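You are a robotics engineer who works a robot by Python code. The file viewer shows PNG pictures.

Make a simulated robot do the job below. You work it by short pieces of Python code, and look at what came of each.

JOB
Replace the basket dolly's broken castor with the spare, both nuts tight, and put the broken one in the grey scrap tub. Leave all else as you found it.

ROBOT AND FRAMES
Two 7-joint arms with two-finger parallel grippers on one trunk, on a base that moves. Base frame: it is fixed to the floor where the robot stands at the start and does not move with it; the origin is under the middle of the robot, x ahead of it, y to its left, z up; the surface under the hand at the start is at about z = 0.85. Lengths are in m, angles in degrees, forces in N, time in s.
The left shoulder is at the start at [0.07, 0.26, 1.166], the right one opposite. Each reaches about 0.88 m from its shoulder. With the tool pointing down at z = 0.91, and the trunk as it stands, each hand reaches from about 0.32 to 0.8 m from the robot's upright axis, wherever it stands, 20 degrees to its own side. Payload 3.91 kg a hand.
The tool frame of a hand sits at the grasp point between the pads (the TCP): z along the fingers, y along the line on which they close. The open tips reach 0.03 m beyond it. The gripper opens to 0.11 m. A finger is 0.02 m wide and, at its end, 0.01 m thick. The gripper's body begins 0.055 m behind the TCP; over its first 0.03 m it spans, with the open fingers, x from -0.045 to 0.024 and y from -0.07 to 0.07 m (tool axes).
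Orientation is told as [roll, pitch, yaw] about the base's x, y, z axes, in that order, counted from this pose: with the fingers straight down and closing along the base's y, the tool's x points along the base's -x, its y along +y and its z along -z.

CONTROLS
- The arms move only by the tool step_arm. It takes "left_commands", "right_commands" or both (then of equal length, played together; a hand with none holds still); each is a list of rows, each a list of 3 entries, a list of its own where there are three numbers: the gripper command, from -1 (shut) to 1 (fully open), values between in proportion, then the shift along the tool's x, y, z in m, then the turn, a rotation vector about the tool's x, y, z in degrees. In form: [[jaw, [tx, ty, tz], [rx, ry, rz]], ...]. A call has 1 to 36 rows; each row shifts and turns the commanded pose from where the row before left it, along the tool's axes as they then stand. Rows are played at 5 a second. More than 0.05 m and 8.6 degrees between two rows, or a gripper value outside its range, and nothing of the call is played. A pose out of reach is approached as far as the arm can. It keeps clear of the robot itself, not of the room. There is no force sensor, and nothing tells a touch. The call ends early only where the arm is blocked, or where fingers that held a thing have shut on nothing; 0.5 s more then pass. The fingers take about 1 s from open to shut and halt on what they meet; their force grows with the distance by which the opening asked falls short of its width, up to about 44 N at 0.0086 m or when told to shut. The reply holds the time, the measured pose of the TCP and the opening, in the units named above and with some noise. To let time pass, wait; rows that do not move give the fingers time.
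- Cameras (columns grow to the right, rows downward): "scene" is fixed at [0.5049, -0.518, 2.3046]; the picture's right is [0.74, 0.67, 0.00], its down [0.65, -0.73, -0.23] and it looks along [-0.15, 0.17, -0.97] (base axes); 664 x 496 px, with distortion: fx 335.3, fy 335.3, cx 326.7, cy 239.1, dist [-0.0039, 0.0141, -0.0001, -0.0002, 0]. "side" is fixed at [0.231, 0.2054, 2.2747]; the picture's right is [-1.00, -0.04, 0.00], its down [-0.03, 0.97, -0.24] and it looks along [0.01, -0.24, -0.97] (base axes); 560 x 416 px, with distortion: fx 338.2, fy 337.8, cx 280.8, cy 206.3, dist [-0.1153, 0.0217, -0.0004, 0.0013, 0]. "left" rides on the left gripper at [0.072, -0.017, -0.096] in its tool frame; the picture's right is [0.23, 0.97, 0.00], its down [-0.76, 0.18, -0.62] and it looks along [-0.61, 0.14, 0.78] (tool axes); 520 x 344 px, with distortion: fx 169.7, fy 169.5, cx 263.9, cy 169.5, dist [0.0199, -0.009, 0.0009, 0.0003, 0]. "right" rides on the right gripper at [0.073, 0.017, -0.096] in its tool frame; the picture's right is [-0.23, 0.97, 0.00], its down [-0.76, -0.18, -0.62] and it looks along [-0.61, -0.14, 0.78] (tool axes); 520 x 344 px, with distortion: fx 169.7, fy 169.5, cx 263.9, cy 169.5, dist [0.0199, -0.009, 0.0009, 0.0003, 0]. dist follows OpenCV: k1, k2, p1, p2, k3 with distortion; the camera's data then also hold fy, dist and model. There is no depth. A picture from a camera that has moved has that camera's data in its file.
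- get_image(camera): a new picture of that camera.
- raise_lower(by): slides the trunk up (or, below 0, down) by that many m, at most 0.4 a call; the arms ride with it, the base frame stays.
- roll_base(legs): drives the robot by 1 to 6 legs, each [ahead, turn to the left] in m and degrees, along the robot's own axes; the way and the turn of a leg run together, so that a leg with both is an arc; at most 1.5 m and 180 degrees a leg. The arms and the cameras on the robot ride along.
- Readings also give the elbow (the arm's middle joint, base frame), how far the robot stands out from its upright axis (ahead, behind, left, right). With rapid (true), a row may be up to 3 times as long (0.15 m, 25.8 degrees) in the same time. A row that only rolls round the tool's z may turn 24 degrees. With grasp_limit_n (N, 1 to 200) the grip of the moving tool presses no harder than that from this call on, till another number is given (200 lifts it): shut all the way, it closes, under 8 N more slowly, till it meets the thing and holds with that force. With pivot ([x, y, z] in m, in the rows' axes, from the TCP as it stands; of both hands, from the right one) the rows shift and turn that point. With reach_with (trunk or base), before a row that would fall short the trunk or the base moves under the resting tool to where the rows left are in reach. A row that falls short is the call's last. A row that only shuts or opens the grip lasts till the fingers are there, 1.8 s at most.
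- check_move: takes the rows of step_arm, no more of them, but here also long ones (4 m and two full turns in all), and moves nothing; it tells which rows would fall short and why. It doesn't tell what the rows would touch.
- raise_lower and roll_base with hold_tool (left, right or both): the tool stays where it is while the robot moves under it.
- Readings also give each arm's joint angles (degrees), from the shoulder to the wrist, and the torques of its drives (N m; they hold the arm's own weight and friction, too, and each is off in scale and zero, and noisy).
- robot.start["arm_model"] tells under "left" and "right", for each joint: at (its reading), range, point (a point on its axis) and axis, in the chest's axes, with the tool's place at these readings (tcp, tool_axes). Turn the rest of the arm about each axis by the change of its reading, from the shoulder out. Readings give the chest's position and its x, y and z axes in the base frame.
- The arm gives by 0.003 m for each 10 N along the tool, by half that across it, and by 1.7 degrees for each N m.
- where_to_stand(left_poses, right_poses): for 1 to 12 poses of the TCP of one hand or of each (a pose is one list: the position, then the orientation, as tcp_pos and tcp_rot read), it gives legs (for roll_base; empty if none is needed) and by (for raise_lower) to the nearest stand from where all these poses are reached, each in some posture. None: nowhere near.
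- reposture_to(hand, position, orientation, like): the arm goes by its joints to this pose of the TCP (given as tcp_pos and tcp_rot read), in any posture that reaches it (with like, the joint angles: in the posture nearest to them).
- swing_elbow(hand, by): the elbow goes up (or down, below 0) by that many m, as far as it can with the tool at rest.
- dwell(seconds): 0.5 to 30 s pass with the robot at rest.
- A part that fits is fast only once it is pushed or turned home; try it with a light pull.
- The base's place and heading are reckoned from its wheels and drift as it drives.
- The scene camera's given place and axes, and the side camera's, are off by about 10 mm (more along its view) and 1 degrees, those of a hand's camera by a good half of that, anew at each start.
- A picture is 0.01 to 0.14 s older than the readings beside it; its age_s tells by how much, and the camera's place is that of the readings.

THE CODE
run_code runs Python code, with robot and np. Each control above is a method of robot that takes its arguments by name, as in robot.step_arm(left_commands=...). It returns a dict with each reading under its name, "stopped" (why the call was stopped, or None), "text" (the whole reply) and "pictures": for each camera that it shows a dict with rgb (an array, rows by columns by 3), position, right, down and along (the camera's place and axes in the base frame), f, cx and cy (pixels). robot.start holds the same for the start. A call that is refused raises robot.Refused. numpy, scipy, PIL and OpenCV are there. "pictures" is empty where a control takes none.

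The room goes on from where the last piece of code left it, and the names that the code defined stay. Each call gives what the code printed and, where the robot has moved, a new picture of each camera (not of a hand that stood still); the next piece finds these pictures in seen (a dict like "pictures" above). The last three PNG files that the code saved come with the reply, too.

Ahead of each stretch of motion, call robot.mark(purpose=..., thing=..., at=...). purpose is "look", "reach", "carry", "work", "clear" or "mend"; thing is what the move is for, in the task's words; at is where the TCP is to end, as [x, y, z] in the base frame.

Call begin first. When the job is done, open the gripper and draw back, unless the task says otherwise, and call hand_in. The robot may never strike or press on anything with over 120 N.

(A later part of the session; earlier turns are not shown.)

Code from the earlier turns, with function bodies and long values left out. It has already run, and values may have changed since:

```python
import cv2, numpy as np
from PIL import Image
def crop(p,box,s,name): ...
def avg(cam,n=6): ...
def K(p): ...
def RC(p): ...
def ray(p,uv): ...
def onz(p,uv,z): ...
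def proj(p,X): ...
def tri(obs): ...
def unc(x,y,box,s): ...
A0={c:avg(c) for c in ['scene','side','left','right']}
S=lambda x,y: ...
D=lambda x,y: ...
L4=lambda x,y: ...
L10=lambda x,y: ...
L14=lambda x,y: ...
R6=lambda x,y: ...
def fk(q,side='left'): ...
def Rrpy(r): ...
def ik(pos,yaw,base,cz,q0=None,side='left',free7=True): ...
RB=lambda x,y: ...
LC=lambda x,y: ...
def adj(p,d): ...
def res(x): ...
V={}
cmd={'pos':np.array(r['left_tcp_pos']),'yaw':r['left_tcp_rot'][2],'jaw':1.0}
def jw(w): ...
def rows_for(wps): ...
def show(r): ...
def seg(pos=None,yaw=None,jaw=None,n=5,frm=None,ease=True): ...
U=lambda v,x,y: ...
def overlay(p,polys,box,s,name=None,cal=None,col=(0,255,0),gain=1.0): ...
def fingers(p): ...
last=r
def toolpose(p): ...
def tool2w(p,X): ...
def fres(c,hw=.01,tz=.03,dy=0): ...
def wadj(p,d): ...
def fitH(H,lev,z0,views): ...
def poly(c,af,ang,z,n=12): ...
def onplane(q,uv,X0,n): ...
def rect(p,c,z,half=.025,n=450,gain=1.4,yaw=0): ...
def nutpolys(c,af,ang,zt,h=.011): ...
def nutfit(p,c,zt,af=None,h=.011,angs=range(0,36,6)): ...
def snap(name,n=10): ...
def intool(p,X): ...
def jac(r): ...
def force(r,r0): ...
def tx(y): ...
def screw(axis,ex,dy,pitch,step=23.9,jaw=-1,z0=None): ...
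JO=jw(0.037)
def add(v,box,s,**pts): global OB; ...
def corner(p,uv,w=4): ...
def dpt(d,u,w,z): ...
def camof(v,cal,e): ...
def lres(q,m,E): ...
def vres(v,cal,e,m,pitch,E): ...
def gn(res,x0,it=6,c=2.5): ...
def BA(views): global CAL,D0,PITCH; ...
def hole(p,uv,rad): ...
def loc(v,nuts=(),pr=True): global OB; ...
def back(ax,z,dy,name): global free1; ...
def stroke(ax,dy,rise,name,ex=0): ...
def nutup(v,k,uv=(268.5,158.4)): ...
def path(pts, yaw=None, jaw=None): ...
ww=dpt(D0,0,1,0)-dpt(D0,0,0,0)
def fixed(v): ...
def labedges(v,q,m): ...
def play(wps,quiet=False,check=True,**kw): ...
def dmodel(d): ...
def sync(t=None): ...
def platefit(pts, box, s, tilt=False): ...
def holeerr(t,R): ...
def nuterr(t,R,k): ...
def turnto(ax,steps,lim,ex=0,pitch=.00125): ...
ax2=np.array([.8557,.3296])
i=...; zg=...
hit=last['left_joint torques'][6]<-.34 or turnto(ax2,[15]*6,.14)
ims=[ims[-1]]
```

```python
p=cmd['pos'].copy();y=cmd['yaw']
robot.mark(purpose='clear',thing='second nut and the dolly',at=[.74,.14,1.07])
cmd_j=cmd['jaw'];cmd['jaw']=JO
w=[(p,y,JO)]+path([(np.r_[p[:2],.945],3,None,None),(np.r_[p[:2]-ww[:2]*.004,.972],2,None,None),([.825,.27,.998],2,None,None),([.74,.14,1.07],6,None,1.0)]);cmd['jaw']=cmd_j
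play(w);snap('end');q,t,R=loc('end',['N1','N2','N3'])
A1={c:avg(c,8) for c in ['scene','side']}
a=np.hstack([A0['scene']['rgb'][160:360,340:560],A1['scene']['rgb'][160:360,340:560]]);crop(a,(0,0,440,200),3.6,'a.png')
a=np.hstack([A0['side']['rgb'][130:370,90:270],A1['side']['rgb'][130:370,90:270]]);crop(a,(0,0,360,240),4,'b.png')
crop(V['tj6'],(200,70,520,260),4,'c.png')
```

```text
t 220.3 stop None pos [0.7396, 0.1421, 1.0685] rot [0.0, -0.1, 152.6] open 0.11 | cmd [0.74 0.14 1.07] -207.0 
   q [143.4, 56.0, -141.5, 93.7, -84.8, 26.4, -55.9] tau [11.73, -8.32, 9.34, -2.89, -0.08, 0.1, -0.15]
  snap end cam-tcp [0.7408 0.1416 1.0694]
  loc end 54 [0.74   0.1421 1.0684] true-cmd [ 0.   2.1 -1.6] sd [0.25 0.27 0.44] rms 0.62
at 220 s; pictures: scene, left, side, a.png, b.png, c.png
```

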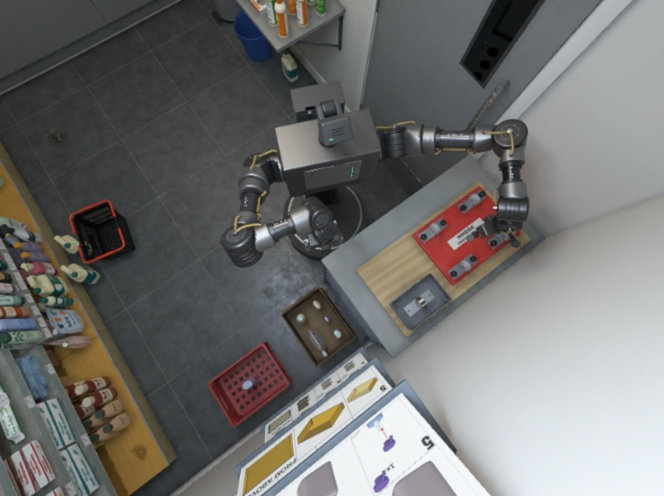

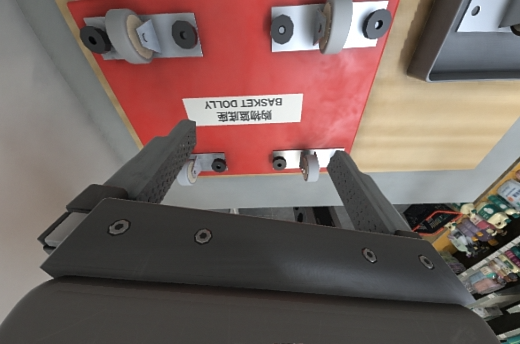

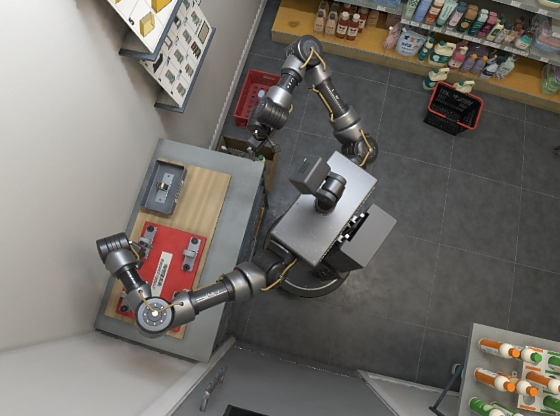

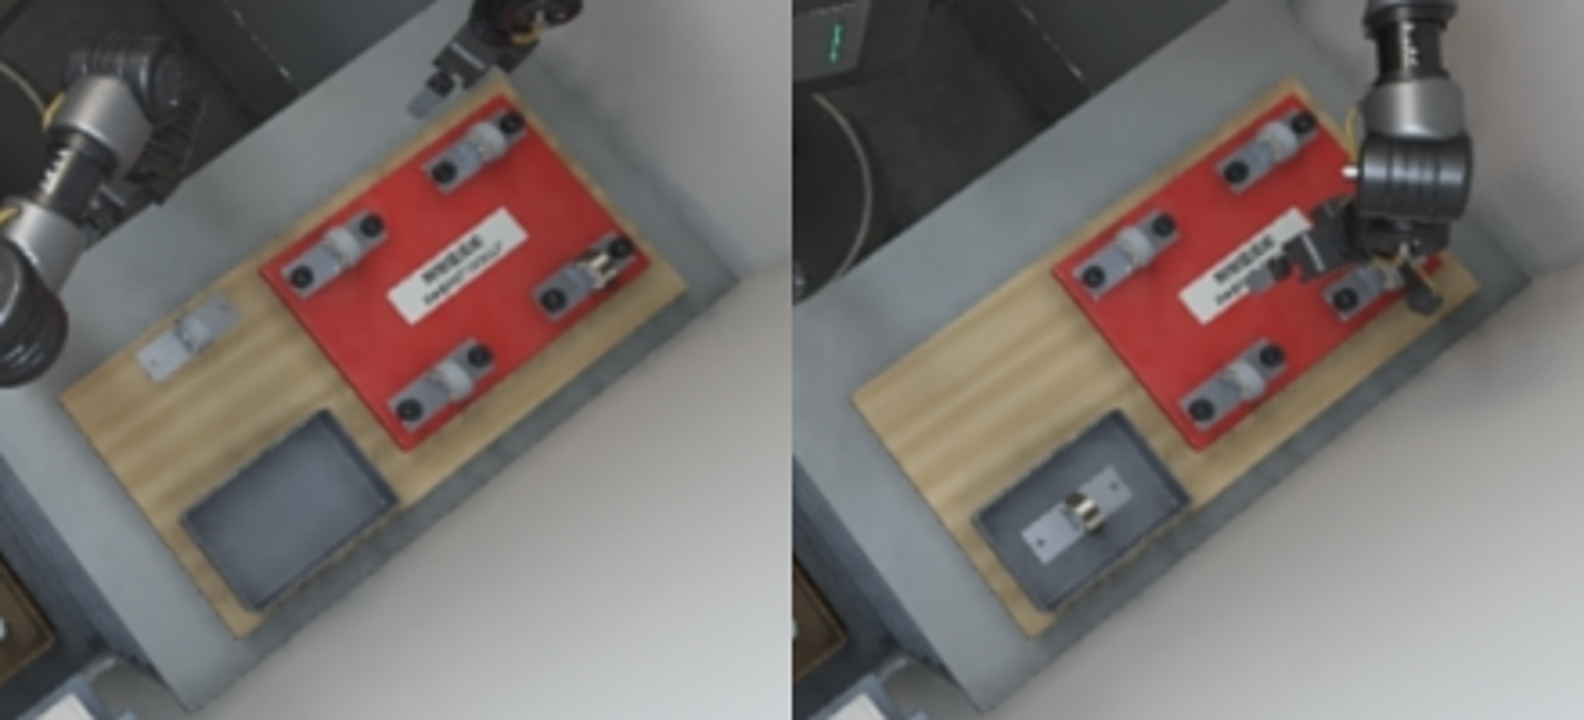

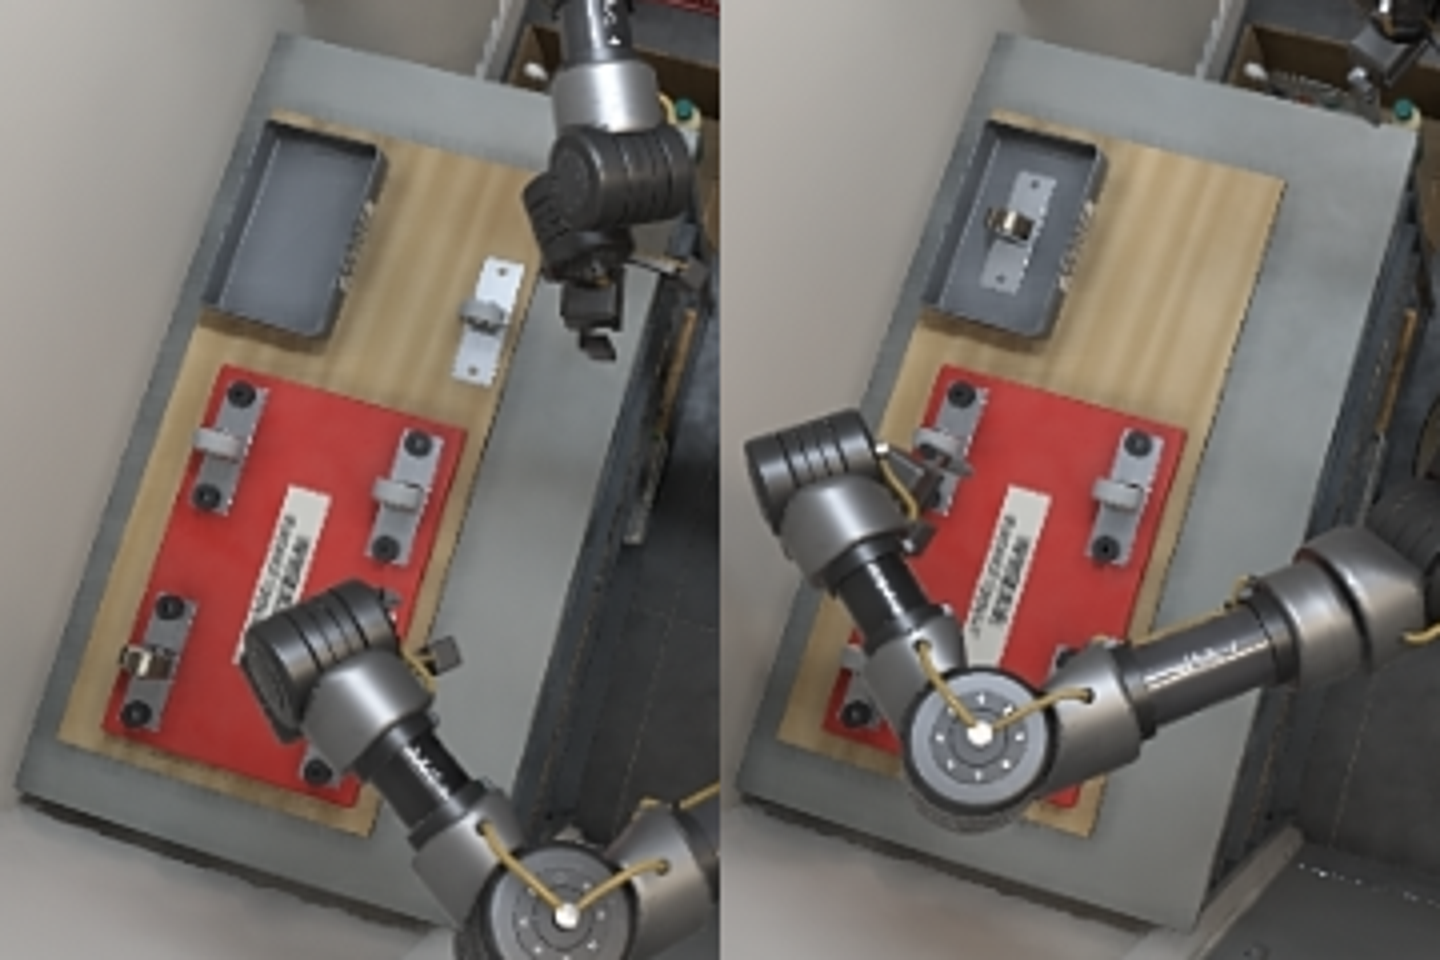

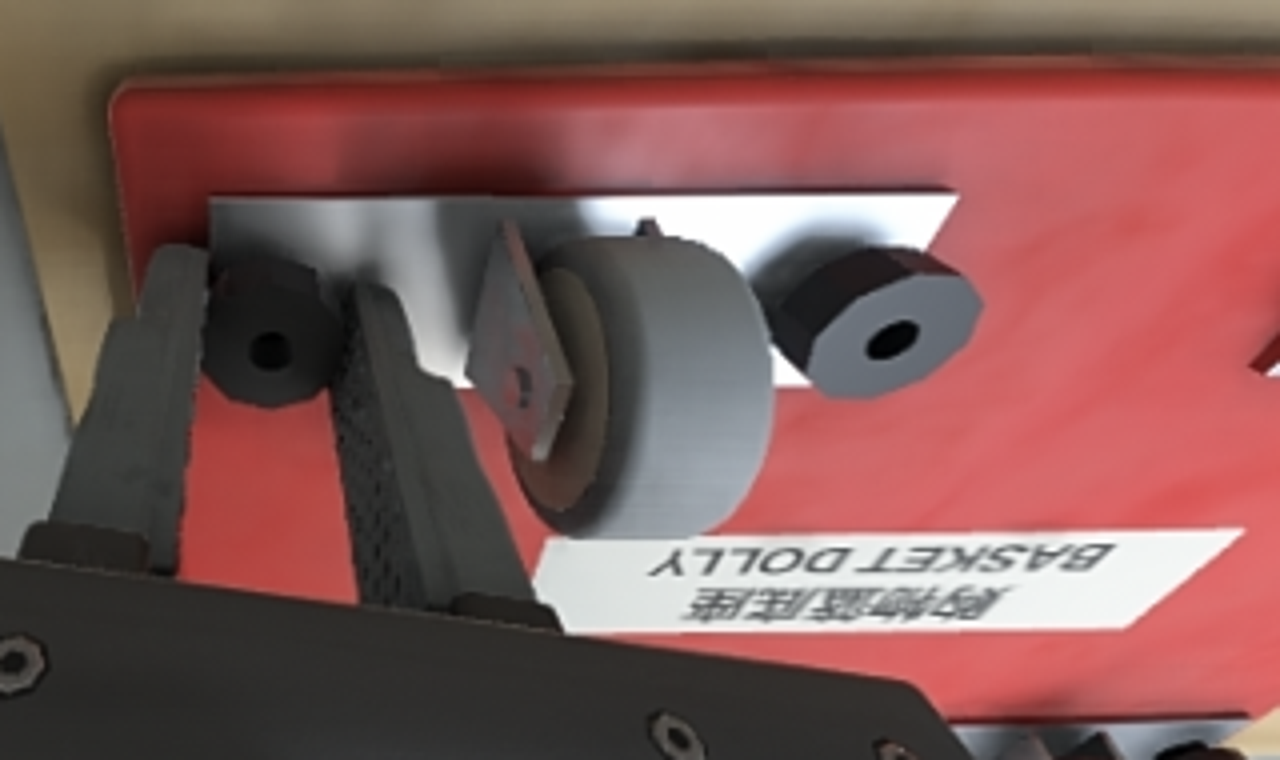

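Request:
hand_in()

```text
Handed in.
```

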